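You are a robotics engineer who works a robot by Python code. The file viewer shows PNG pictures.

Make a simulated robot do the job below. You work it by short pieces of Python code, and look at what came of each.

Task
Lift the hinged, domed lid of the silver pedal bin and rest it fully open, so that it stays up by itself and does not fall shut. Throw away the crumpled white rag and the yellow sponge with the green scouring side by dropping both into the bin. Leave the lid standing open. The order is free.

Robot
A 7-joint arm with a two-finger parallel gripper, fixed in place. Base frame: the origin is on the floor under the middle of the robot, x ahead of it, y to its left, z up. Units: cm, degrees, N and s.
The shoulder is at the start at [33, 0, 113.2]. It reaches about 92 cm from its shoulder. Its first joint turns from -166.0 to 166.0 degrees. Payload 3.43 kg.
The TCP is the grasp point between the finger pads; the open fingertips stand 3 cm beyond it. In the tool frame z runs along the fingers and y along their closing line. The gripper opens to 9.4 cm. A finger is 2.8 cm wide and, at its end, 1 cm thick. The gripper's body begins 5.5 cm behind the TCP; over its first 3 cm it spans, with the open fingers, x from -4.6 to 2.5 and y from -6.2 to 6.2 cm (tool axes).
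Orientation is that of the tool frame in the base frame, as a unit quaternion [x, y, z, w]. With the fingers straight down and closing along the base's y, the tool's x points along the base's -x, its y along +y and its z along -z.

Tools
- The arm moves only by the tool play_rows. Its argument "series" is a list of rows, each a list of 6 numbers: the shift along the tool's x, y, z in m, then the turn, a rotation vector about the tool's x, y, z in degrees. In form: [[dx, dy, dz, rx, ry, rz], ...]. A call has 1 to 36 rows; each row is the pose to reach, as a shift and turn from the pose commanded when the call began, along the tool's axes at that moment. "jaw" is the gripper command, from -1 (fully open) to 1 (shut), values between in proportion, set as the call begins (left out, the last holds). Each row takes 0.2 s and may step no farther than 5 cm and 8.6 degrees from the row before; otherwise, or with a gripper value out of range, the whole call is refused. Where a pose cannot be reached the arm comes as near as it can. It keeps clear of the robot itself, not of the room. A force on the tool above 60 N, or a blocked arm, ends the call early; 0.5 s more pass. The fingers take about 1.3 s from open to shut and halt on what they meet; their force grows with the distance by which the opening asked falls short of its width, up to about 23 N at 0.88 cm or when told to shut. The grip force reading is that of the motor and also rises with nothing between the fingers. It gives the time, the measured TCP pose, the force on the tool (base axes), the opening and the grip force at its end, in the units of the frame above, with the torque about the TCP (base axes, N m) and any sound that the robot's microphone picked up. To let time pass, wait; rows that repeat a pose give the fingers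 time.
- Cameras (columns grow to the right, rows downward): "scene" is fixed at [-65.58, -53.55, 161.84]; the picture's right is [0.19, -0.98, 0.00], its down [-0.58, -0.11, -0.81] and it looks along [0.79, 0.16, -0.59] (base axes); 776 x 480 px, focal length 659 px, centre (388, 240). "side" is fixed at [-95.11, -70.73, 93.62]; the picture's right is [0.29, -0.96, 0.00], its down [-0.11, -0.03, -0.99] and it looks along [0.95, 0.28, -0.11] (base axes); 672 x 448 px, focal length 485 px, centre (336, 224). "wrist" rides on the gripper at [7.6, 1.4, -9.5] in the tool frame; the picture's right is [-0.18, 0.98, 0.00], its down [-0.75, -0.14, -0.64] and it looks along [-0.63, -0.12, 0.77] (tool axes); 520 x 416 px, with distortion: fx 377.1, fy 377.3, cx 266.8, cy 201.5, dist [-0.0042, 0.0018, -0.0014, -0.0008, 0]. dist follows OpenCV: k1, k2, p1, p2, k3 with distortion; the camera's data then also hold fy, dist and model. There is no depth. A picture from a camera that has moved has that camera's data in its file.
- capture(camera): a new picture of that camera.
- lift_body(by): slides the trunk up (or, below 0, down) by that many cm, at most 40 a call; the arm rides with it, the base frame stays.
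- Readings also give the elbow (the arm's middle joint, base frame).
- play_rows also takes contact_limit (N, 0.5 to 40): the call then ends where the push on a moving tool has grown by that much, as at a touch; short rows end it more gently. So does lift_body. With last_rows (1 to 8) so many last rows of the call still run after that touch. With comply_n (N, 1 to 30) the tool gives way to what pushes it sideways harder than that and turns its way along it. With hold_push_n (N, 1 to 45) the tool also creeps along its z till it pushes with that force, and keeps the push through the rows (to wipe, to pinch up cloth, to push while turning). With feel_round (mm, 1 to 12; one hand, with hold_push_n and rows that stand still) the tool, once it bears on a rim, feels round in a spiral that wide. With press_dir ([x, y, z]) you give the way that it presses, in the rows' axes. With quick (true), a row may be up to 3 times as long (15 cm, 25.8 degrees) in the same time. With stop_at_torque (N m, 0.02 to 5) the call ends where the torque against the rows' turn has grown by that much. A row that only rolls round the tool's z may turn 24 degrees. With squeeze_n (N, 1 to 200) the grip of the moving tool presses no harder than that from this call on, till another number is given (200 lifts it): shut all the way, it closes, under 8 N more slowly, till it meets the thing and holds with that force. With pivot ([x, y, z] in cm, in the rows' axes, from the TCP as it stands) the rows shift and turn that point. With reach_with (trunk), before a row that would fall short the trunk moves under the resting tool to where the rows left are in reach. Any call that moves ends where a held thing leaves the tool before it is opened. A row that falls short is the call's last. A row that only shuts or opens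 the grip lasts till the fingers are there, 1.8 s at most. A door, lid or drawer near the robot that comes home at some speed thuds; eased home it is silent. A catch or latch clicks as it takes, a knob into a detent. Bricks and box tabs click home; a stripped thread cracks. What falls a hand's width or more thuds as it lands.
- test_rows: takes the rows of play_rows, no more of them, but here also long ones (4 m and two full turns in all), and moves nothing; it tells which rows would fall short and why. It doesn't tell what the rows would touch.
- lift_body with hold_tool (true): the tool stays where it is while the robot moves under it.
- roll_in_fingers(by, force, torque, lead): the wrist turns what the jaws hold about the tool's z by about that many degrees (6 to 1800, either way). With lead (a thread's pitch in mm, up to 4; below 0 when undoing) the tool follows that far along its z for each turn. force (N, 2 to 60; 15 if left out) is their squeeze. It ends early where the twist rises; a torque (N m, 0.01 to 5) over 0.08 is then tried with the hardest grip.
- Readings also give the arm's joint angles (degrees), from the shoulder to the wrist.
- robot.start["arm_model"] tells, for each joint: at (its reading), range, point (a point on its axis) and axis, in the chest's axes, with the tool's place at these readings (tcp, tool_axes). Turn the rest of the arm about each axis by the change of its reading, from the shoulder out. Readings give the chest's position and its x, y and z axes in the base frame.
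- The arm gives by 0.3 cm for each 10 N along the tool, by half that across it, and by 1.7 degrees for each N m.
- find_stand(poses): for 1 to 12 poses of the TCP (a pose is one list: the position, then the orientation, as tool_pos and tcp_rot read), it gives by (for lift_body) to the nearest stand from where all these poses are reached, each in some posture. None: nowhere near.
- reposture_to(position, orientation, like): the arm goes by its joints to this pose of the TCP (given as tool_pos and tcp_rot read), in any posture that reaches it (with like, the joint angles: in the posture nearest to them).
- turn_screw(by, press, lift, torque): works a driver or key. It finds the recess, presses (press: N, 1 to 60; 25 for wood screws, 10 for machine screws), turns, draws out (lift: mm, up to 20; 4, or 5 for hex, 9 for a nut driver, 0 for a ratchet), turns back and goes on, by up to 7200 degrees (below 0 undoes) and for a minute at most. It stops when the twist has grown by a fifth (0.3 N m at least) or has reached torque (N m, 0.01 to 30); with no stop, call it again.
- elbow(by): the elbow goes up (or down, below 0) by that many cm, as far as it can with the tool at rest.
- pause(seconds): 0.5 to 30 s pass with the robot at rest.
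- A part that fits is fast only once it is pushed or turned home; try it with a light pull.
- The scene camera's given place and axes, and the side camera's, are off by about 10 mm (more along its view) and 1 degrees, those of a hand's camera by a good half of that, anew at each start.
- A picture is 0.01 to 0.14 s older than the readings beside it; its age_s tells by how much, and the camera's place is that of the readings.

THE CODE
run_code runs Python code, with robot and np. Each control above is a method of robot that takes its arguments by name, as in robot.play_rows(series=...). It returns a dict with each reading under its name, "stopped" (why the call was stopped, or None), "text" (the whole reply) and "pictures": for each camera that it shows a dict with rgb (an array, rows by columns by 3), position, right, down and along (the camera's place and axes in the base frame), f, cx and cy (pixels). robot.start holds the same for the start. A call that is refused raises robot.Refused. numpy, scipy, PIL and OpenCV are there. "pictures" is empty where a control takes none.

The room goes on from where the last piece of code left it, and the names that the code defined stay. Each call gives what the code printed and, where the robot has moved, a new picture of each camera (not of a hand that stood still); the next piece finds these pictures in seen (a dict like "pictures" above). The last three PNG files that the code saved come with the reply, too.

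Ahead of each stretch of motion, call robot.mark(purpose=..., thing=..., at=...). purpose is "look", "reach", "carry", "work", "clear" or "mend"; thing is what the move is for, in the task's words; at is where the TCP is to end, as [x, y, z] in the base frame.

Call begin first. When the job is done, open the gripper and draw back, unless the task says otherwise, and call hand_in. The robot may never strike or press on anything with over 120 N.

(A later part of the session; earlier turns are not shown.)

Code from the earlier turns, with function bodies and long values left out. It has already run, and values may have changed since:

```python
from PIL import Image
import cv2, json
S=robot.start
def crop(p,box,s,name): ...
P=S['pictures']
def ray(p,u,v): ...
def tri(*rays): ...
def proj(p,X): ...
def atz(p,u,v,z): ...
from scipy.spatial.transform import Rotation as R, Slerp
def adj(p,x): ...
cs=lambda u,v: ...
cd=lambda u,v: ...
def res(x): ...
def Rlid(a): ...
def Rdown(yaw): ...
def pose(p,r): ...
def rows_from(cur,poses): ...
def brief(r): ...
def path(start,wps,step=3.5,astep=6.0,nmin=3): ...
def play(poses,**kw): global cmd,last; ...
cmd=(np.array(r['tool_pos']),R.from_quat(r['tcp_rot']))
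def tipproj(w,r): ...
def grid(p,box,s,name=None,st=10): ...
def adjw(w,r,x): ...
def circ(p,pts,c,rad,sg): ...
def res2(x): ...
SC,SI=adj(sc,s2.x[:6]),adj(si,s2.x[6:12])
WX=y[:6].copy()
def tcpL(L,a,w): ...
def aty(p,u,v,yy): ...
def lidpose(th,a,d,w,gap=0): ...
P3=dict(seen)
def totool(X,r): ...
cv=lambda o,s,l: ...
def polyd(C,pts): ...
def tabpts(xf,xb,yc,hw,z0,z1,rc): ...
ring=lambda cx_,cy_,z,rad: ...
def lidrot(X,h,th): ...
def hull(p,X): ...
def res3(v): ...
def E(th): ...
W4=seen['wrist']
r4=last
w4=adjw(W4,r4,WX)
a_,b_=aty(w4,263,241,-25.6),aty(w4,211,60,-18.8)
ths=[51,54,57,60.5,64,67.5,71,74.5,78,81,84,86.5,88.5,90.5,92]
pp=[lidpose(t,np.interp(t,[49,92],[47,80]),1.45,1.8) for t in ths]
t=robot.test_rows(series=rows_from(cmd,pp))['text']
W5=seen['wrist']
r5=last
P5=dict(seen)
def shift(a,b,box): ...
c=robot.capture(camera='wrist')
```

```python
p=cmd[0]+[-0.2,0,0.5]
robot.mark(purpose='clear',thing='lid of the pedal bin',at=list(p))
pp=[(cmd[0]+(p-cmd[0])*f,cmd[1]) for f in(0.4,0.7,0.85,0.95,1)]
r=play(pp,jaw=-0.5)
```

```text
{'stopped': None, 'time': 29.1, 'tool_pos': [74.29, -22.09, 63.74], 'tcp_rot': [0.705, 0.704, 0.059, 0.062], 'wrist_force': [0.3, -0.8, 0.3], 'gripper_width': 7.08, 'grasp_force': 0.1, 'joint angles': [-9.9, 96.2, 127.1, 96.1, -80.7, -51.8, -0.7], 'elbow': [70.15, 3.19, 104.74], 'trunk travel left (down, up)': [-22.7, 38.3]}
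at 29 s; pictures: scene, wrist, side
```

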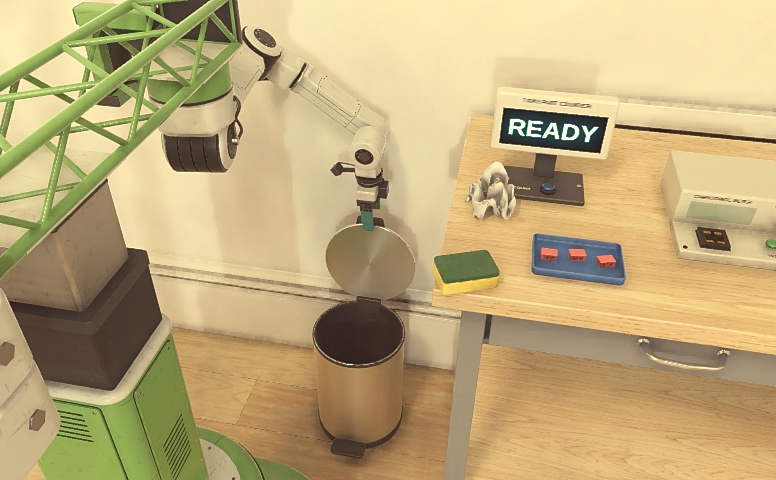

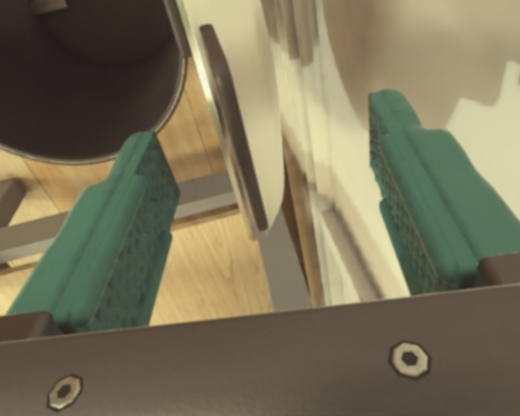

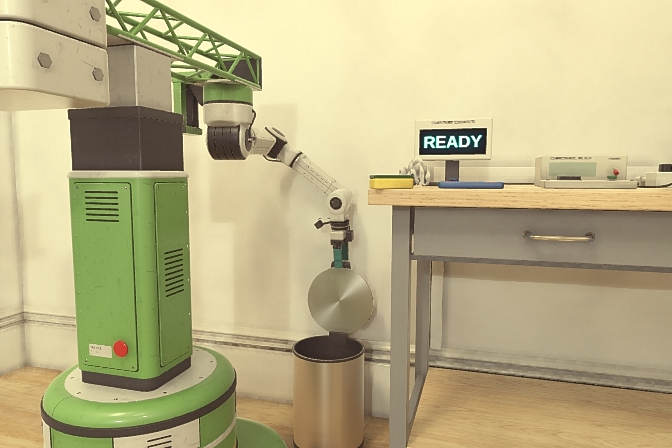

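```python
import time
P6=dict(seen);r6=last
time.sleep(2)
c=robot.capture(camera='wrist');print(shift(P6['wrist'],c['pictures']['wrist'],(195,15,245,90)))
print(shift(P3['scene'],P6['scene'],(310,325,410,375)),shift(P['scene'],P6['scene'],(320,425,400,465)),shift(P3['side'],P6['side'],(290,345,368,370)))
sp=np.array([atz(SC,*cs(u,v),93.3) for u,v in[(78,697),(403,655),(482,797),(148,843)]]);print(sp,sp.mean(0))
for i in range(4):
    d=sp[(i+1)%4]-sp[i];print(np.linalg.norm(d).round(2),np.degrees(np.arctan2(d[1],d[0])).round(1))
print('rag feet',[atz(SC,*cs(u,v),90.2) for u,v in[(280,368),(320,462),(372,472),(480,460),(520,477),(565,435)]])
print('stand',[atz(SC,*cs(u,v),91.5) for u,v in[(510,155),(575,325),(838,355)]])
print('monitor top',tri(ray(SC,497,92),ray(SI,*cd(365,62))),tri(ray(SC,491,147),ray(SI,*cd(358,302))))
M=S['arm_model']
def fk(q,chest):
    Rm=np.eye(3);t=np.zeros(3);pts=[]
    for i in range(7):
        p=np.array(M['point'][i]);pts.append(Rm@p+t+chest)
        Ri=R.from_rotvec(np.array(M['axis'][i])*np.radians(q[i]-M['at'][i])).as_matrix()
        t=t+Rm@(p-Ri@p);Rm=Rm@Ri
    return np.array(pts),Rm@np.array(M['tcp'])+t+chest,R.from_matrix(Rm@np.array(M['tool_axes']).T)
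print(fk(r6['joint angles'],np.array(r6['chest position']))[:2])
```

```text
[0.02 0.03]
[-0.27 -0.13] [-0.29 -0.08] [-0.1  -0.11]
[[ 20.81 -44.54  93.3 ]
 [ 24.62 -53.19  93.3 ]
 [ 18.77 -55.73  93.3 ]
 [ 15.01 -47.21  93.3 ]] [ 19.8025 -50.1675  93.3   ]
9.45 -66.2
6.38 -156.5
9.31 113.8
6.39 24.7
rag feet [array([ 43.32, -48.15,  90.2 ]), array([ 38.23, -49.91,  90.2 ]), array([ 38.02, -51.55,  90.2 ]), array([ 39.4 , -54.82,  90.2 ]), array([ 38.73, -56.1 ,  90.2 ]), array([ 41.38, -57.38,  90.2 ])]
stand [array([ 56.44, -54.7 ,  91.5 ]), array([ 45.89, -57.35,  91.5 ]), array([ 45.9, -65.7,  91.5])]
monitor top (array([ 51.96, -51.44, 109.5 ]), [0.12, 0.12]) (array([ 52.25, -51.42,  97.75]), [0.02, 0.02])
(array([[ 3.29800000e+01, -5.00000000e-02,  1.13240000e+02],
       [ 3.29899996e+01, -5.00809819e-02,  1.03240000e+02],
       [ 4.38880063e+01,  1.85011626e+00,  1.04443703e+02],
       [ 7.00794650e+01,  3.38311041e+00,  1.05010110e+02],
       [ 7.48252600e+01, -4.57909001e+00,  9.87757058e+01],
       [ 7.06101984e+01, -2.21438996e+01,  8.40729197e+01],
       [ 7.18097602e+01, -2.21722680e+01,  7.71765260e+01]]), array([ 74.12580299, -22.22371326,  63.87677789]))
at 29 s; pictures: none, as the robot has not moved
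```

```python
robot.mark(purpose='clear',thing='lid of the pedal bin',at=list(cmd[0]+[0,0,10]))
r=robot.lift_body(by=10);brief(r)
cmd=(np.array(r['tool_pos']),R.from_quat(r['tcp_rot']))
tgt=[19.8,-50.2,100.0]
robot.mark(purpose='reach',thing='yellow sponge',at=[19.8,-50.2,93.6])
pp=path(cmd,[([58,-25,90],Rdown(-82)),([38,-35,101.5],Rdown(-73)),([24,-46.5,102.5],Rdown(-67)),(tgt,Rdown(-66))])
t=robot.test_rows(series=rows_from(cmd,pp))['text'];print(len(pp),t);print(np.array([p for p,_ in pp]).round(1))
if t.startswith('every row'): r=play(pp,jaw=-1)
```

```text
{'stopped': None, 'time': 30.9, 'tool_pos': [74.14, -22.09, 73.75], 'tcp_rot': [0.705, 0.704, 0.059, 0.062], 'wrist_force': [0.5, -0.4, -0.7], 'gripper_width': 7.08, 'grasp_force': 0.1, 'joint angles': [-9.9, 96.3, 127.2, 96.0, -80.9, -51.7, -0.6], 'elbow': [70.05, 3.3, 114.98], 'trunk travel left (down, up)': [-32.7, 28.3]}
23 every row is in reach
[[ 73.4 -22.2  74.6]
 [ 71.8 -22.4  76.3]
 [ 69.5 -22.6  78.9]
 [ 67.1 -23.   81.4]
 [ 64.7 -23.4  83.9]
 [ 62.3 -23.9  86.2]
 [ 59.8 -24.5  88.5]
 [ 57.2 -25.3  90.7]
 [ 54.5 -26.2  92.7]
 [ 51.8 -27.2  94.5]
 [ 49.1 -28.5  96.2]
 [ 46.3 -29.9  97.8]
 [ 43.5 -31.4  99.2]
 [ 40.7 -33.2 100.4]
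 [ 37.9 -35.1 101.5]
 [ 35.1 -37.1 102.4]
 [ 32.4 -39.3 103.1]
 [ 29.7 -41.5 103.4]
 [ 27.1 -43.8 103.3]
 [ 24.6 -46.  102.7]
 [ 22.1 -48.1 101.5]
 [ 20.6 -49.5 100.5]
 [ 19.8 -50.2 100. ]]
{'stopped': None, 'time': 35.9, 'tool_pos': [19.87, -50.4, 99.84], 'tcp_rot': [0.544, 0.839, 0.002, -0.001], 'wrist_force': [0.3, 0.4, 0.1], 'gripper_width': 9.36, 'grasp_force': 0.2, 'joint angles': [59.9, 104.2, 95.7, 84.4, -105.0, -86.0, -77.1], 'elbow': [47.94, -32.9, 121.82], 'trunk travel left (down, up)': [-32.7, 28.3]}
at 36 s; pictures: scene, wrist, side
```

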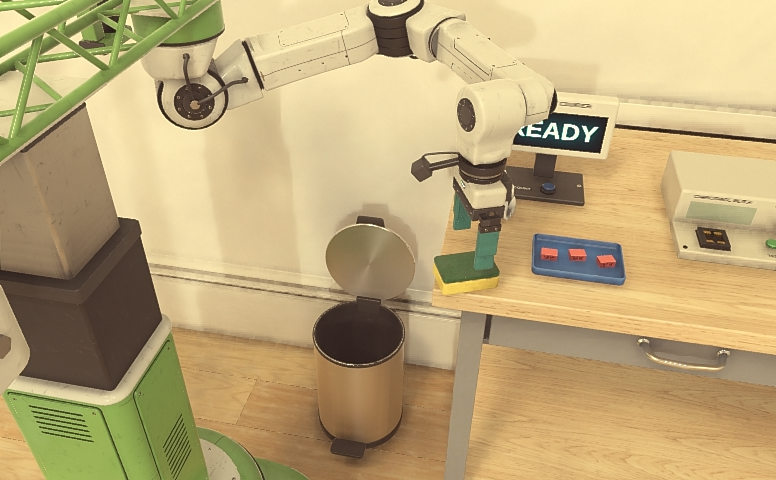

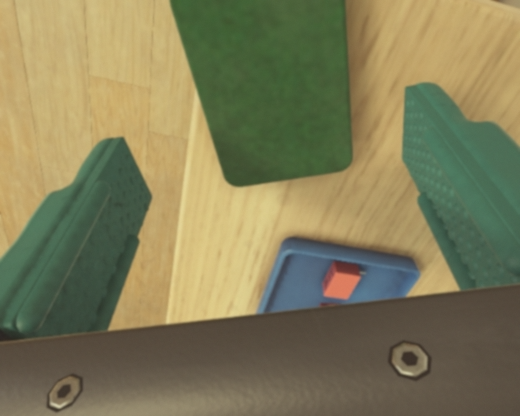

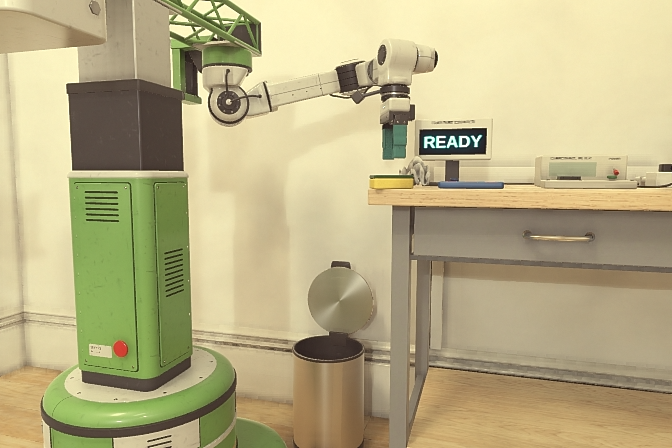

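```python
W7=seen['wrist'];r7=last;w7=adjw(W7,r7,WX)
print(tri(ray(w7,227,188),ray(SC,*cs(482,797))),tri(ray(w7,353,169),ray(SC,*cs(403,655))))
for u in[(227,188),(353,169),(170,0),(346,0)]:
    X=atz(w7,*u,93.3);print(X,totool(X,r7))
print('table edge',atz(w7,193,100,90),atz(w7,168,320,90))
print('red',tri(ray(w7,343,278),ray(SC,*cs(777,668))))
```

```text
(array([ 19.12, -55.67,  92.92]), [0.11, 0.11]) (array([ 25.03, -53.1 ,  92.87]), [0.13, 0.13])
[ 19.05 -55.25  93.3 ] [-4.12 -2.74  6.52]
[ 24.76 -52.71  93.3 ] [-4.13  3.51  6.53]
[ 15.64 -47.38  93.3 ] [ 4.46 -2.64  6.55]
[ 21.79 -45.91  93.3 ] [3.29 3.57 6.56]
table edge [ 16.55 -52.57  90.  ] [ 16.72 -72.64  90.  ]
red (array([ 29.  , -63.67,  90.82]), [0.39, 0.39])
at 36 s; pictures: none, as the robot has not moved
```

```python
tgt=[20.1,-49.9,93.7]
robot.mark(purpose='reach',thing='yellow sponge',at=tgt)
r=play(path(cmd,[(tgt,Rdown(-66))],step=2))
r=play([cmd],jaw=1,squeeze_n=9)
```

```text
{'stopped': None, 'time': 37.4, 'tool_pos': [20.33, -50.16, 93.51], 'tcp_rot': [0.544, 0.839, 0.002, -0.001], 'wrist_force': [0.5, 0.1, 0.9], 'gripper_width': 9.36, 'grasp_force': 0.0, 'joint angles': [59.6, 99.4, 99.7, 86.2, -100.4, -81.3, -78.4], 'elbow': [48.42, -33.19, 118.49], 'trunk travel left (down, up)': [-32.7, 28.3]}
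{'stopped': None, 'time': 40.4, 'tool_pos': [20.31, -50.11, 93.5], 'tcp_rot': [0.544, 0.839, 0.002, -0.001], 'wrist_force': [0.4, 0.1, 0.7], 'gripper_width': 5.28, 'grasp_force': 5.7, 'joint angles': [59.6, 99.2, 99.5, 86.3, -100.3, -81.4, -78.4], 'elbow': [48.45, -33.41, 118.31], 'trunk travel left (down, up)': [-32.7, 28.3]}
at 40 s; pictures: scene, wrist, side
```

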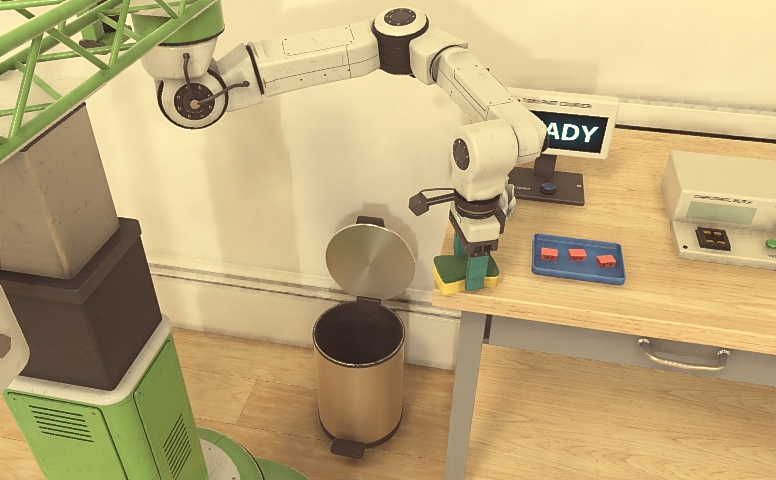

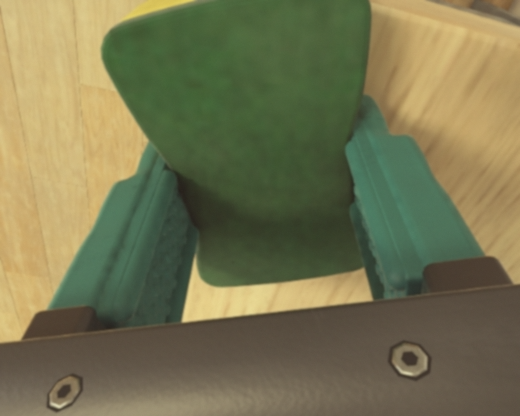

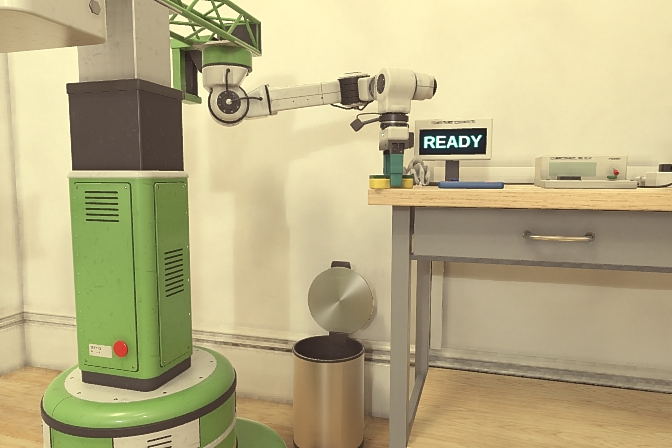

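```python
tgt=[58.7,-22.2,37.5]
Rb=R.from_euler('y',-7,degrees=True)*Rdown(-60)
robot.mark(purpose='carry',thing='yellow sponge',at=tgt)
pp=path(cmd,[([20.7,-48.8,98.5],Rdown(-66)),([29,-37.5,100],Rdown(-66)),([43,-26,86],Rdown(-64)),([54.5,-22.3,60],Rb),(tgt,Rb)])
t=robot.test_rows(series=rows_from(cmd,pp))['text'];print(len(pp),t);print(np.array([p for p,_ in pp]).round(1))
if t.startswith('every row'): r=play(pp)
```

```text
29 every row is in reach
[[ 20.2 -49.7  94.9]
 [ 20.4 -49.3  97.2]
 [ 21.3 -47.8  99.8]
 [ 23.  -45.4 101. ]
 [ 25.3 -42.3 101.2]
 [ 27.7 -39.1 100.5]
 [ 30.2 -36.1  99.4]
 [ 32.6 -33.6  97.9]
 [ 34.8 -31.5  96. ]
 [ 37.  -29.7  93.9]
 [ 39.  -28.3  91.6]
 [ 40.9 -27.1  89. ]
 [ 42.8 -26.1  86.3]
 [ 44.6 -25.3  83.5]
 [ 46.2 -24.5  80.5]
 [ 47.8 -23.9  77.5]
 [ 49.3 -23.5  74.4]
 [ 50.7 -23.1  71.2]
 [ 51.9 -22.8  67.9]
 [ 53.1 -22.5  64.6]
 [ 54.1 -22.4  61.3]
 [ 55.  -22.2  58. ]
 [ 55.8 -22.2  54.6]
 [ 56.5 -22.1  51.2]
 [ 57.1 -22.1  47.8]
 [ 57.7 -22.1  44.4]
 [ 58.2 -22.2  40.9]
 [ 58.5 -22.2  38.6]
 [ 58.7 -22.2  37.5]]
{'stopped': None, 'time': 46.6, 'tool_pos': [58.52, -21.98, 37.48], 'tcp_rot': [0.497, 0.866, 0.031, 0.05], 'wrist_force': [-0.3, 0.1, -0.5], 'gripper_width': 4.6, 'grasp_force': 7.4, 'joint angles': [-0.3, 44.1, 126.7, 53.8, -48.5, -40.5, -32.1], 'elbow': [57.19, -3.05, 84.99], 'trunk travel left (down, up)': [-32.7, 28.3]}
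at 47 s; pictures: scene, wrist, side
```

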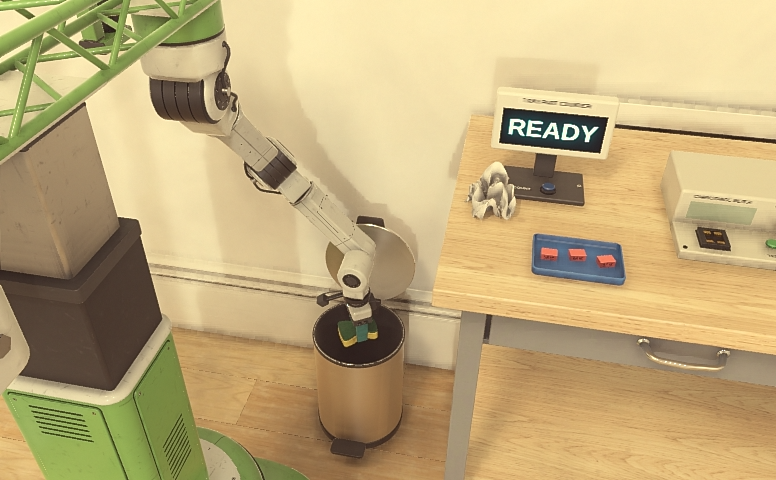

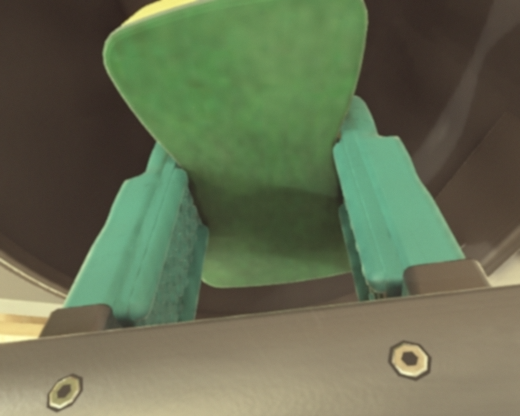

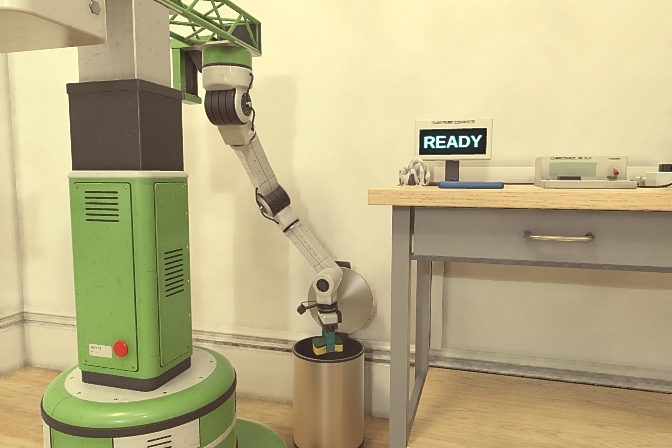

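```python
robot.mark(purpose='clear',thing='yellow sponge',at=list(cmd[0]))
r=play([cmd],jaw=-1)
ims=[robot.capture(camera='scene')['pictures']['scene'] for _ in range(4)]
A=dict(ims[0]);A['rgb']=np.mean([i['rgb'] for i in ims],0).astype(np.uint8)
ims=[robot.capture(camera='side')['pictures']['side'] for _ in range(4)]
B=dict(ims[0]);B['rgb']=np.mean([i['rgb'] for i in ims],0).astype(np.uint8)
crop(A,(455,150,535,230),12,'a.png');crop(B,(385,145,445,200),14,'b.png')
```

```text
{'stopped': None, 'time': 48.2, 'tool_pos': [58.68, -21.97, 37.65], 'tcp_rot': [0.497, 0.866, 0.031, 0.05], 'wrist_force': [0.5, 0.9, 0.0], 'gripper_width': 9.37, 'grasp_force': 0.0, 'joint angles': [-0.5, 44.2, 126.7, 53.9, -48.6, -40.5, -32.0], 'elbow': [57.35, -2.52, 85.08], 'trunk travel left (down, up)': [-32.7, 28.3]}
heard: thud
at 48 s; pictures: scene, wrist, side, a.png, b.png
```

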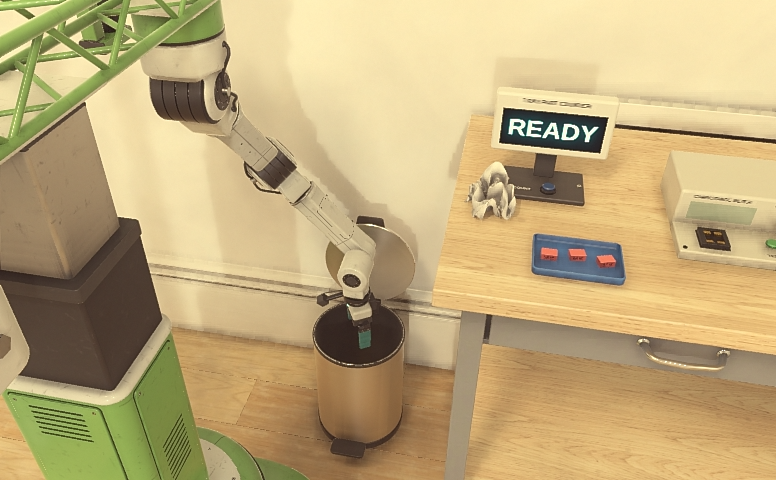

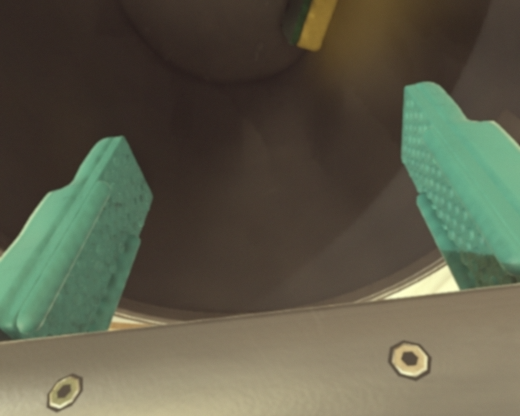

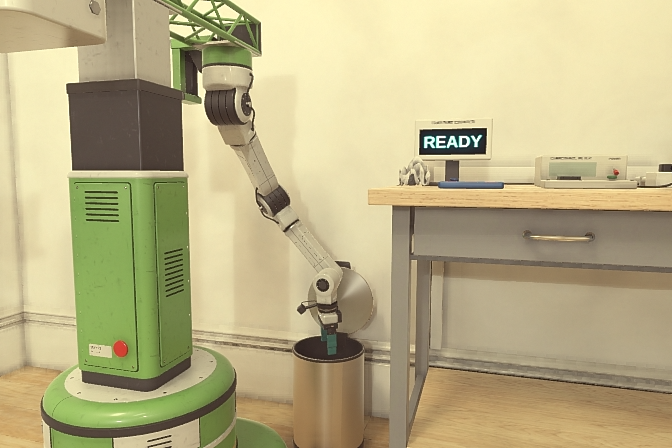

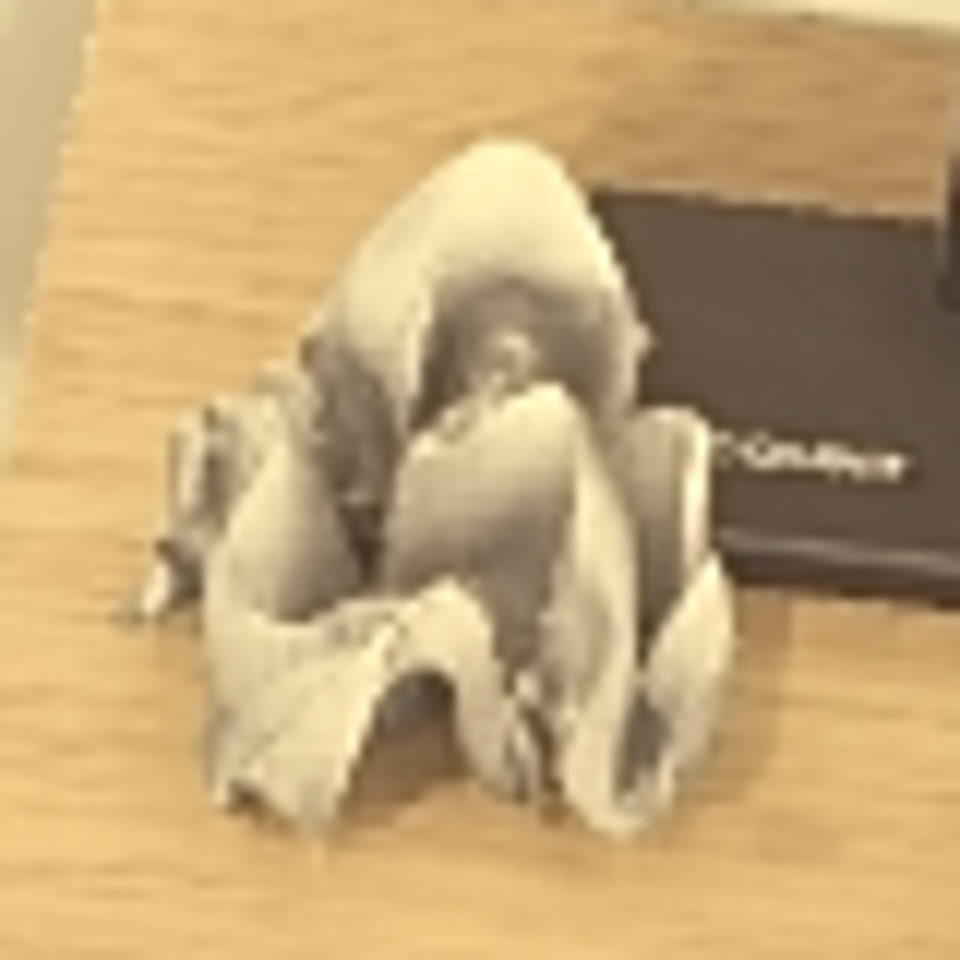

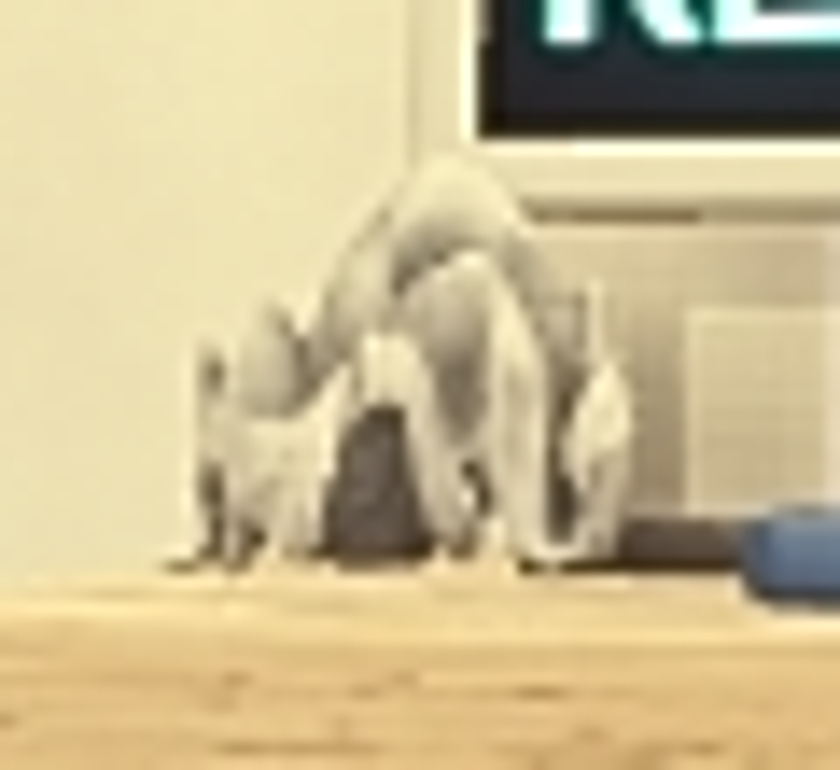

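```python
PA,PB=A,B
Rr=R.from_euler('y',-12,degrees=True)*Rdown(-10)
tgt=np.array([42.5,-52.5,94.5])-12*Rr.apply([0,0,1])+[-0.8,0.3,0]
robot.mark(purpose='reach',thing='crumpled white rag',at=[42.5,-52.8,94.5])
Rm=Slerp([0,1],R.concatenate([Rb,Rr]))
pp=path(cmd,[([55.5,-22.5,56],Rm(0.05)),([48,-27,85],Rm(0.5)),([41.5,-39,103.5],Rm(0.85)),(tgt,Rr)])
t=robot.test_rows(series=rows_from(cmd,pp))['text'];print(len(pp),t);print(np.array([p for p,_ in pp]).round(1))
if t.startswith('every row'): r=play(pp,jaw=-1)
```

```text
27 every row is in reach
[[ 58.5 -22.2  38.6]
 [ 58.2 -22.2  40.9]
 [ 57.6 -22.2  44.3]
 [ 57.  -22.3  47.7]
 [ 56.4 -22.3  51.1]
 [ 55.8 -22.4  54.4]
 [ 55.1 -22.6  57.7]
 [ 54.4 -22.8  61. ]
 [ 53.7 -23.   64.3]
 [ 52.9 -23.4  67.6]
 [ 52.1 -23.8  70.8]
 [ 51.2 -24.4  74.1]
 [ 50.3 -25.   77.4]
 [ 49.3 -25.8  80.7]
 [ 48.3 -26.7  84. ]
 [ 47.3 -27.7  87.3]
 [ 46.2 -29.   90.6]
 [ 45.2 -30.4  93.8]
 [ 44.2 -32.1  96.8]
 [ 43.2 -34.1  99.5]
 [ 42.3 -36.3 101.7]
 [ 41.5 -39.  103.5]
 [ 40.8 -41.9 104.7]
 [ 40.2 -45.2 105.5]
 [ 39.7 -48.7 105.9]
 [ 39.4 -51.  106.1]
 [ 39.2 -52.2 106.2]]
{'stopped': None, 'time': 54.2, 'tool_pos': [39.35, -52.45, 106.1], 'tcp_rot': [0.083, 0.991, 0.011, 0.104], 'wrist_force': [-0.2, 0.2, 0.4], 'gripper_width': 9.37, 'grasp_force': 0.0, 'joint angles': [43.7, 106.5, 88.3, 80.4, -96.2, -101.5, -114.0], 'elbow': [55.92, -27.42, 123.92], 'trunk travel left (down, up)': [-32.7, 28.3]}
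at 54 s; pictures: scene, wrist, side
```

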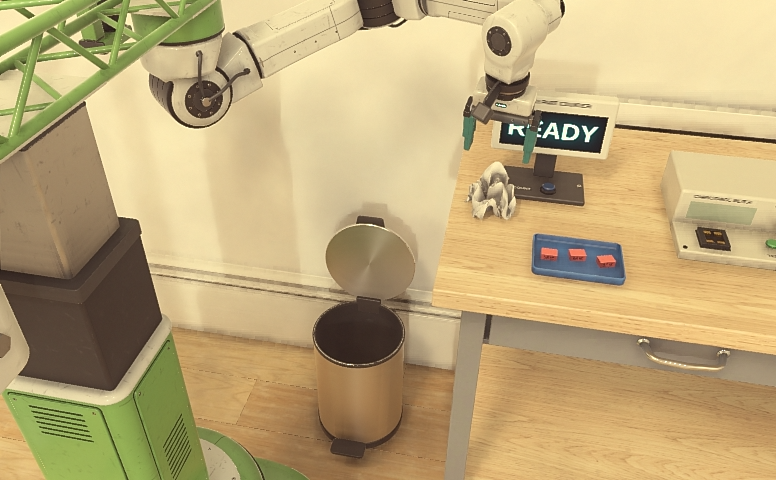

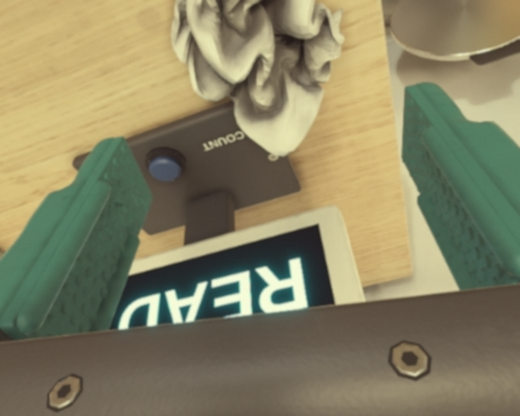

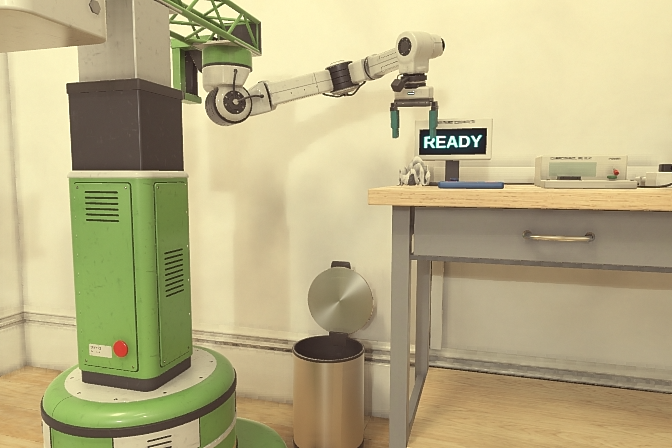

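```python
W8=seen['wrist'];r8=last;w8=adjw(W8,r8,WX);P8=dict(seen)
Image.fromarray(grid(W8,(150,0,370,190),5)[::-1,::-1]).save('a.png')
print('button',tri(ray(w8,165,166),ray(SC,*cs(770,275))))
print('scrBL',tri(ray(w8,319,225),ray(SC,499.5,143)))
print('stand corner',tri(ray(w8,300,191),ray(SC,455+590/12,150+187/12)))
print('rag top',tri(ray(w8,285,155),ray(SC,455+505/12,150+143/12),ray(SI,385+450/14,145+160/14)))
print(fk(r8['joint angles'],np.array(r8['chest position']))[0].round(1))
```

```text
button (array([ 49.1 , -63.23,  91.97]), [0.33, 0.33])
scrBL (array([ 52.98, -52.83,  98.29]), [0.2, 0.2])
stand corner (array([ 57.63, -54.43,  90.79]), [0.13, 0.13])
rag top (array([ 45.22, -52.92,  98.59]), [0.17, 0.09, 0.12])
[[ 3.300e+01  1.000e-01  1.232e+02]
 [ 3.300e+01  1.000e-01  1.132e+02]
 [ 4.070e+01 -7.300e+00  1.163e+02]
 [ 5.610e+01 -2.720e+01  1.238e+02]
 [ 5.310e+01 -3.780e+01  1.257e+02]
 [ 3.510e+01 -5.250e+01  1.262e+02]
 [ 3.650e+01 -5.240e+01  1.194e+02]]
at 54 s; pictures: a.png
```

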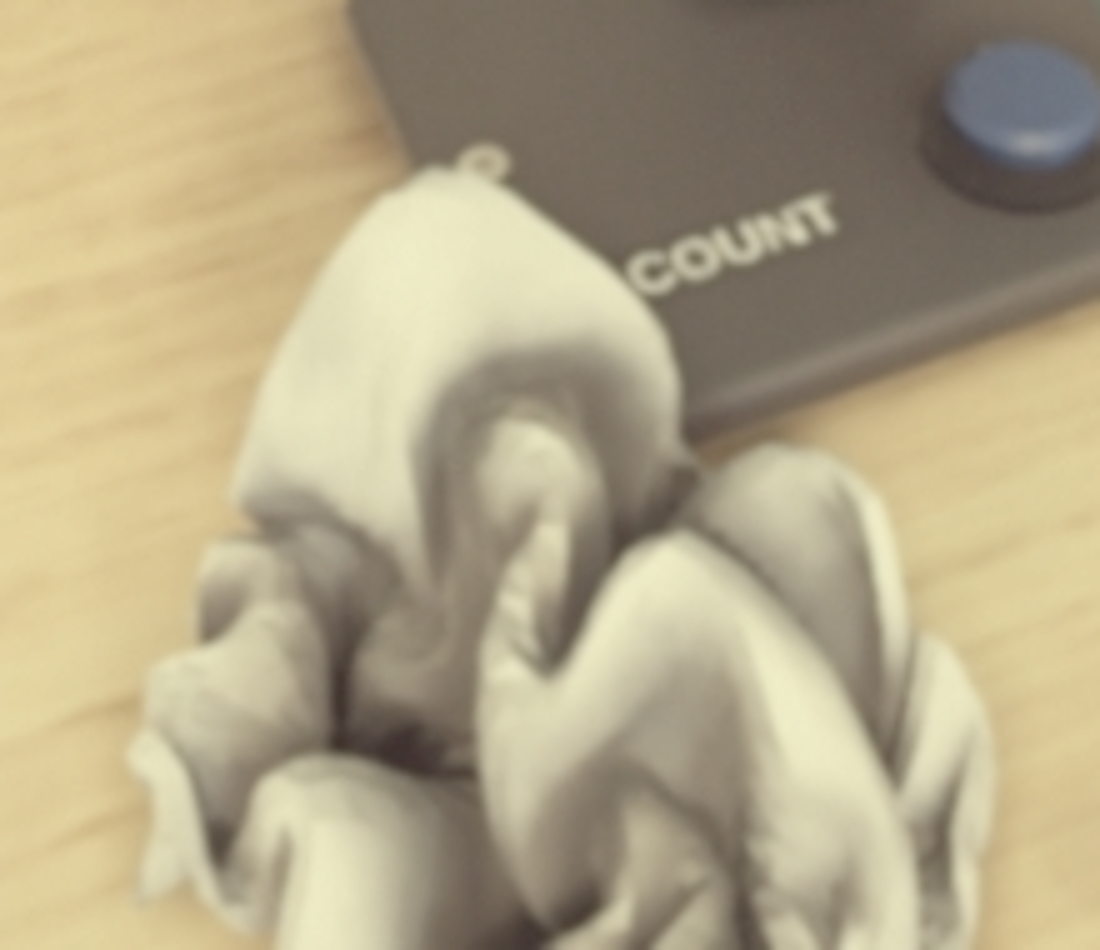

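```python
F={'Lflap':((140,735),(185,425)),'Ltip':((140,900),(130,618)),'L2':((160,665),(212,405)),'L3':((225,545),(275,368)),'Lmid':((235,495),(305,345)),'FL':((310,765),(280,440)),'mid':((680,535),(552,385)),'Rb':((840,465),(690,412)),'Ro':((930,635),(715,560)),'Roo':((995,760),(735,640)),'Rc':((697,470),(650,340)),'top':((440,170),(505,143))}
X={}
for k,(a,b) in F.items():
    X[k],e=tri(ray(w8,370-a[0]/5,190-a[1]/5),ray(SC,455+b[0]/12,150+b[1]/12));print(k,X[k],e,((proj(SI,X[k])-(385,145))*14).round())
from matplotlib.path import Path
```

```text
Lflap [ 42.8  -48.42  94.23] [0.15, 0.15] [203. 377.]
Ltip [ 43.08 -47.76  90.33] [0.25, 0.25] [170. 569.]
L2 [ 43.55 -48.78  94.19] [0.15, 0.15] [226. 379.]
L3 [ 44.68 -49.74  94.3 ] [0.09, 0.09] [282. 374.]
Lmid [ 45.15 -50.08  94.5 ] [0.17, 0.17] [302. 364.]
FL [ 41.38 -50.01  95.  ] [0.12, 0.12] [271. 338.]
mid [ 41.52 -54.09  96.42] [0.08, 0.08] [478. 266.]
Rb [ 42.02 -56.2   95.86] [0.15, 0.15] [588. 295.]
Ro [ 40.9  -56.82  93.92] [0.2, 0.2] [612. 393.]
Roo [ 39.77 -57.14  93.16] [0.34, 0.34] [621. 432.]
Rc [ 42.17 -55.01  96.77] [0.62, 0.62] [529. 249.]
top [ 45.43 -52.97  98.39] [0.02, 0.02] [449. 173.]
Traceback (most recent call last):
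  File "code27", line 6, in <module>
    from matplotlib.path import Path
ModuleNotFoundError: No module named 'matplotlib'
at 54 s; pictures: none, as the robot has not moved
```

```python
Rg=R.from_euler('y',-12,degrees=True)*Rdown(12)
tgt=np.array([41.4,-52.4,94.4])
robot.mark(purpose='reach',thing='crumpled white rag',at=list(tgt))
pp=path(cmd,[(tgt-5*Rg.apply([0,0,1]),Rg),(tgt,Rg)],step=1.6,astep=5)
t=robot.test_rows(series=rows_from(cmd,pp))['text'];print(len(pp),t)
if t.startswith('every row'):
    r=play(pp)
    if not r['stopped'] and np.linalg.norm(r['wrist_force'])<3: r=play([cmd],jaw=1,squeeze_n=14)
```

```text
10 every row is in reach
{'stopped': None, 'time': 56.5, 'tool_pos': [41.62, -52.65, 94.29], 'tcp_rot': [-0.104, 0.989, -0.007, 0.104], 'wrist_force': [0.7, 0.5, -0.2], 'gripper_width': 9.37, 'grasp_force': 0.1, 'joint angles': [41.5, 96.8, 94.9, 83.6, -87.7, -93.0, -136.7], 'elbow': [58.06, -27.61, 117.34], 'trunk travel left (down, up)': [-32.7, 28.3]}
{'stopped': None, 'time': 57.8, 'tool_pos': [41.51, -52.71, 94.38], 'tcp_rot': [-0.104, 0.989, -0.007, 0.104], 'wrist_force': [0.5, -0.2, -0.2], 'gripper_width': 7.63, 'grasp_force': 6.2, 'joint angles': [41.6, 96.7, 94.8, 83.4, -87.7, -93.1, -136.6], 'elbow': [58.06, -27.61, 117.34], 'trunk travel left (down, up)': [-32.7, 28.3]}
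at 58 s; pictures: scene, wrist, side
```

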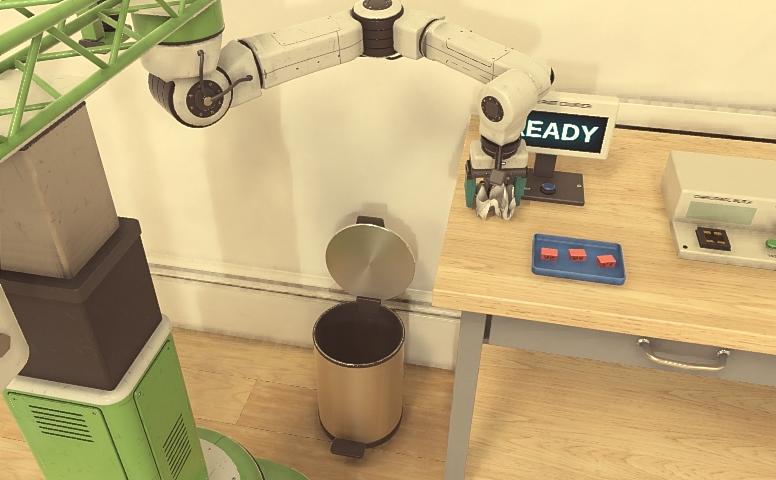

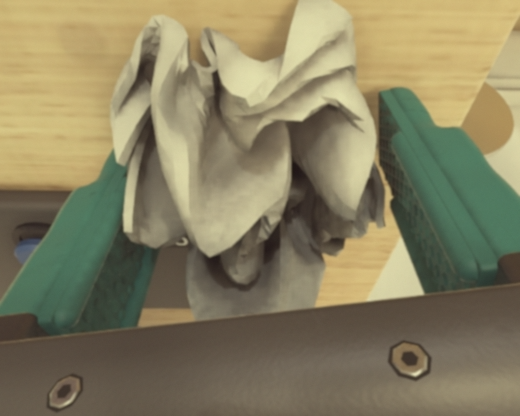

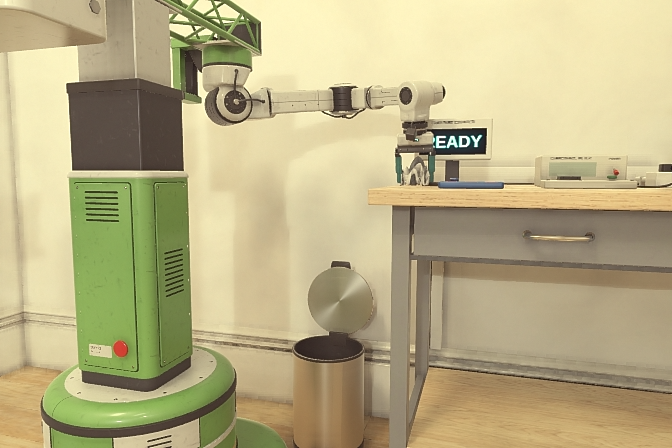

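```python
tgt=[58.5,-22.2,37.0]
Rb2=R.from_euler('y',-8,degrees=True)*Rdown(-10)
Rm=Slerp([0,1],R.concatenate([Rg,Rb2]))
robot.mark(purpose='carry',thing='crumpled white rag',at=tgt)
r=play(path(cmd,[([40.4,-51.6,99.5],Rg)],step=2))
if not r['stopped'] and r['gripper_width']>6.5 and r['grasp_force']>4:
    pp=path(cmd,[([41.5,-38,99.5],Rm(0.1)),([47.5,-26.5,84],Rm(0.45)),([54.5,-22.4,59],Rm(0.85)),(tgt,Rb2)])
    t=robot.test_rows(series=rows_from(cmd,pp))['text'];print(len(pp),t)
    if t.startswith('every row'): r=play(pp)
```

```text
{'stopped': None, 'time': 59.4, 'tool_pos': [40.45, -51.77, 99.49], 'tcp_rot': [-0.105, 0.989, -0.009, 0.103], 'wrist_force': [-0.5, -0.2, 0.7], 'gripper_width': 6.01, 'grasp_force': 7.0, 'joint angles': [41.4, 101.0, 91.5, 84.8, -91.6, -96.6, -137.6], 'elbow': [57.56, -26.89, 120.28], 'trunk travel left (down, up)': [-32.7, 28.3]}
at 59 s; pictures: scene, wrist, side
```

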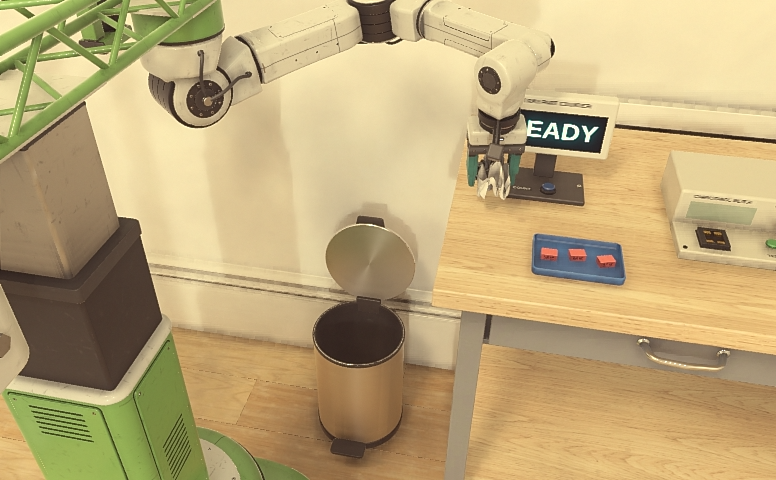

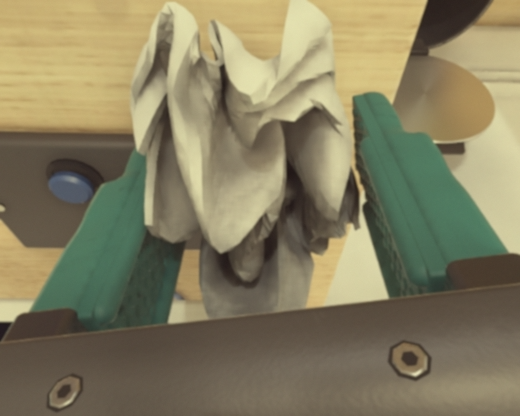

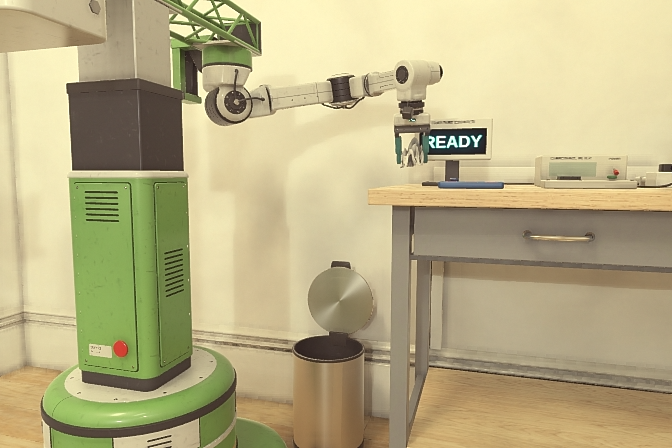

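```python
robot.mark(purpose='carry',thing='crumpled white rag',at=tgt)
pp=path(cmd,[([41.5,-38,99.5],Rm(0.1)),([47.5,-26.5,84],Rm(0.45)),([54.5,-22.4,59],Rm(0.85)),(tgt,Rb2)])
t=robot.test_rows(series=rows_from(cmd,pp))['text'];print(len(pp),t)
if t.startswith('every row'): r=play(pp)
```

```text
26 every row is in reach
{'stopped': None, 'time': 65.0, 'tool_pos': [58.49, -22.04, 37.13], 'tcp_rot': [0.086, 0.994, 0.007, 0.069], 'wrist_force': [0.2, 0.2, -0.3], 'gripper_width': 4.58, 'grasp_force': 12.2, 'joint angles': [0.1, 43.0, 125.8, 52.7, -45.9, -40.5, -83.3], 'elbow': [56.67, -2.8, 84.38], 'trunk travel left (down, up)': [-32.7, 28.3]}
at 65 s; pictures: scene, wrist, side
```

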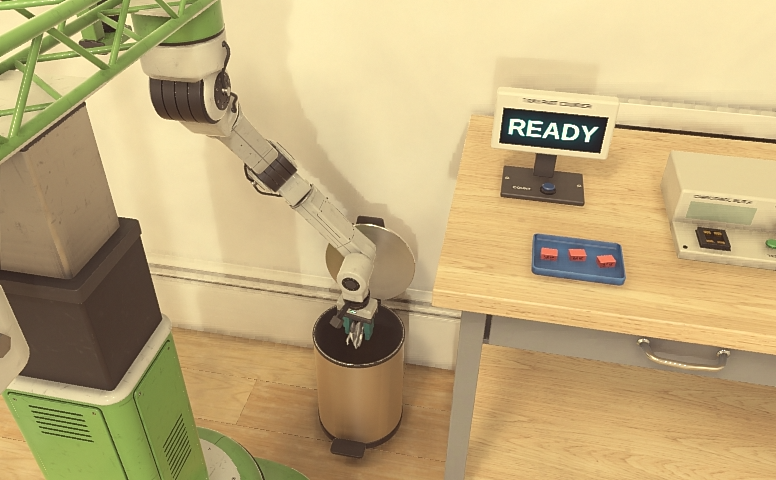

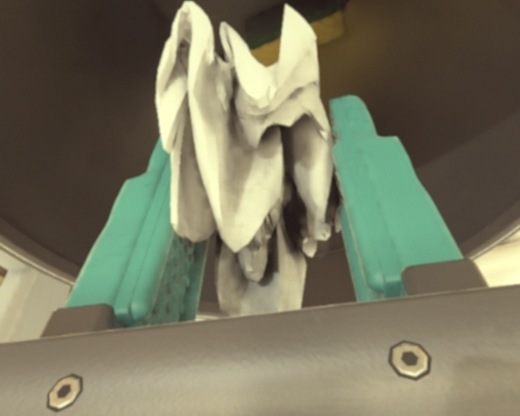

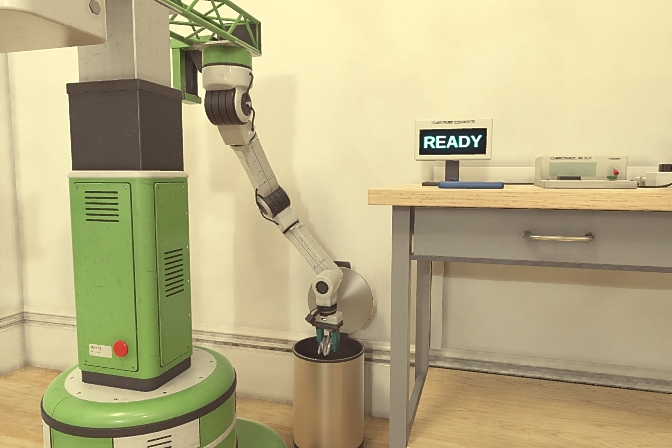

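```python
robot.mark(purpose='clear',thing='crumpled white rag',at=list(cmd[0]))
r=play([cmd],jaw=-1)
```

```text
{'stopped': None, 'time': 66.2, 'tool_pos': [58.56, -21.99, 37.02], 'tcp_rot': [0.085, 0.994, 0.008, 0.069], 'wrist_force': [-0.2, 0.1, -0.7], 'gripper_width': 9.35, 'grasp_force': 0.1, 'joint angles': [0.1, 43.0, 125.7, 52.9, -45.9, -40.8, -83.4], 'elbow': [56.67, -2.8, 84.38], 'trunk travel left (down, up)': [-32.7, 28.3]}
heard: thud
at 66 s; pictures: scene, wrist, side
```

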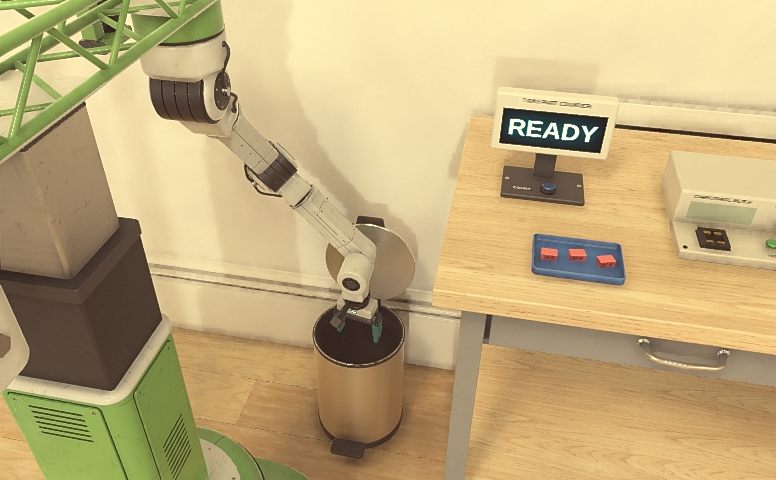

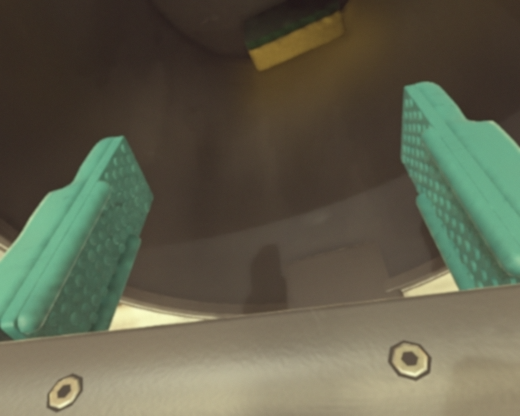

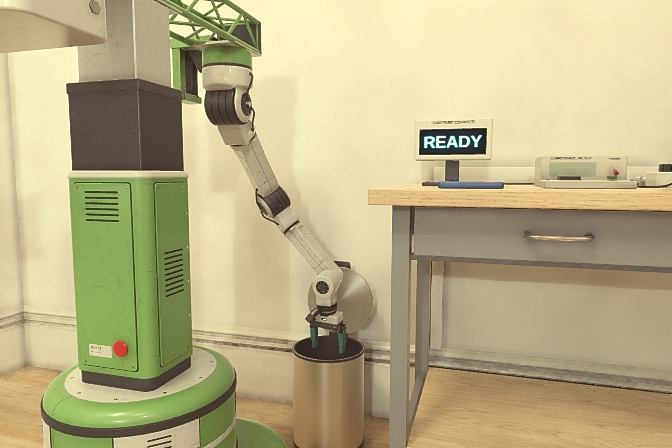

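```python
tgt=[54.5,-22.2,78.0]
Re=R.from_euler('y',15,degrees=True)*Rdown(-10)
Rm=Slerp([0,1],R.concatenate([Rb2,Re]))
robot.mark(purpose='clear',thing='pedal bin',at=tgt)
pp=path(cmd,[([55.8,-22.2,55],Rm(0.15)),(tgt,Re)])
t=robot.test_rows(series=rows_from(cmd,pp))['text'];print(len(pp),t)
if t.startswith('every row'): r=play(pp)
c=robot.capture(camera='scene')['pictures']['scene']
print('lid',shift(P6['scene'],c,(380,228,420,295)),'bin',shift(P['scene'],c,(320,425,400,465)),'monitor',shift(P['scene'],c,(525,85,620,210)),'tray',shift(P['scene'],c,(525,228,630,290)))
```

```text
14 every row is in reach
{'stopped': None, 'time': 69.7, 'tool_pos': [54.5, -22.29, 78.02], 'tcp_rot': [0.087, 0.988, -0.007, -0.128], 'wrist_force': [-0.3, -0.2, 0.0], 'gripper_width': 9.35, 'grasp_force': 0.1, 'joint angles': [-19.0, 80.2, 111.2, 115.8, -86.7, -73.7, -87.0], 'elbow': [68.42, 8.64, 105.59], 'trunk travel left (down, up)': [-32.7, 28.3]}
lid [0.56 0.29] bin [-0.22 -0.02] monitor [0. 0.] tray [0.02 0.  ]
at 70 s; pictures: scene, wrist, side
```

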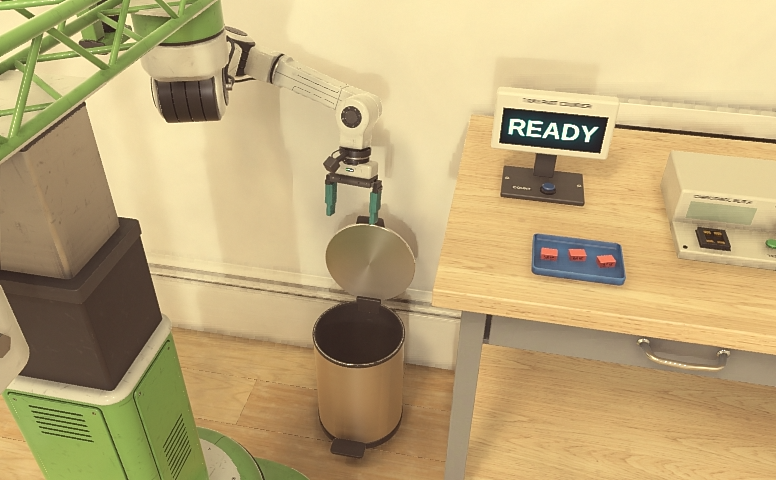

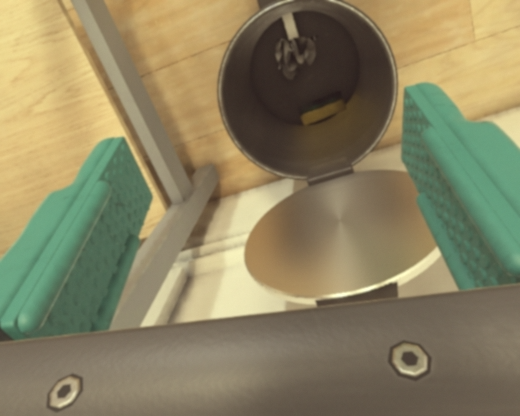

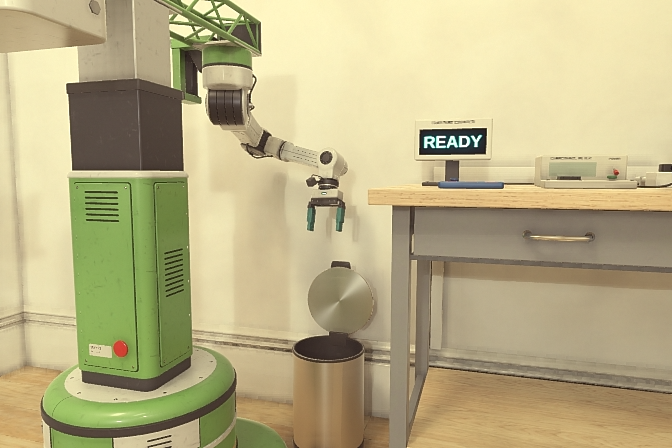

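```python
print(shift(P8['side'],seen['side'],(326,255,356,272)),shift(P8['scene'],seen['scene'],(350,212,368,230)))
Image.fromarray(np.hstack([grid(p['scene'],(320,205,420,310),4) for p in(P5,P6,seen)])).save('a.png')
grid(seen['wrist'],(210,0,410,190),4,'b.png');
```

```text
[-0.06  0.11] [0.03 0.05]
at 70 s; pictures: a.png, b.png
```

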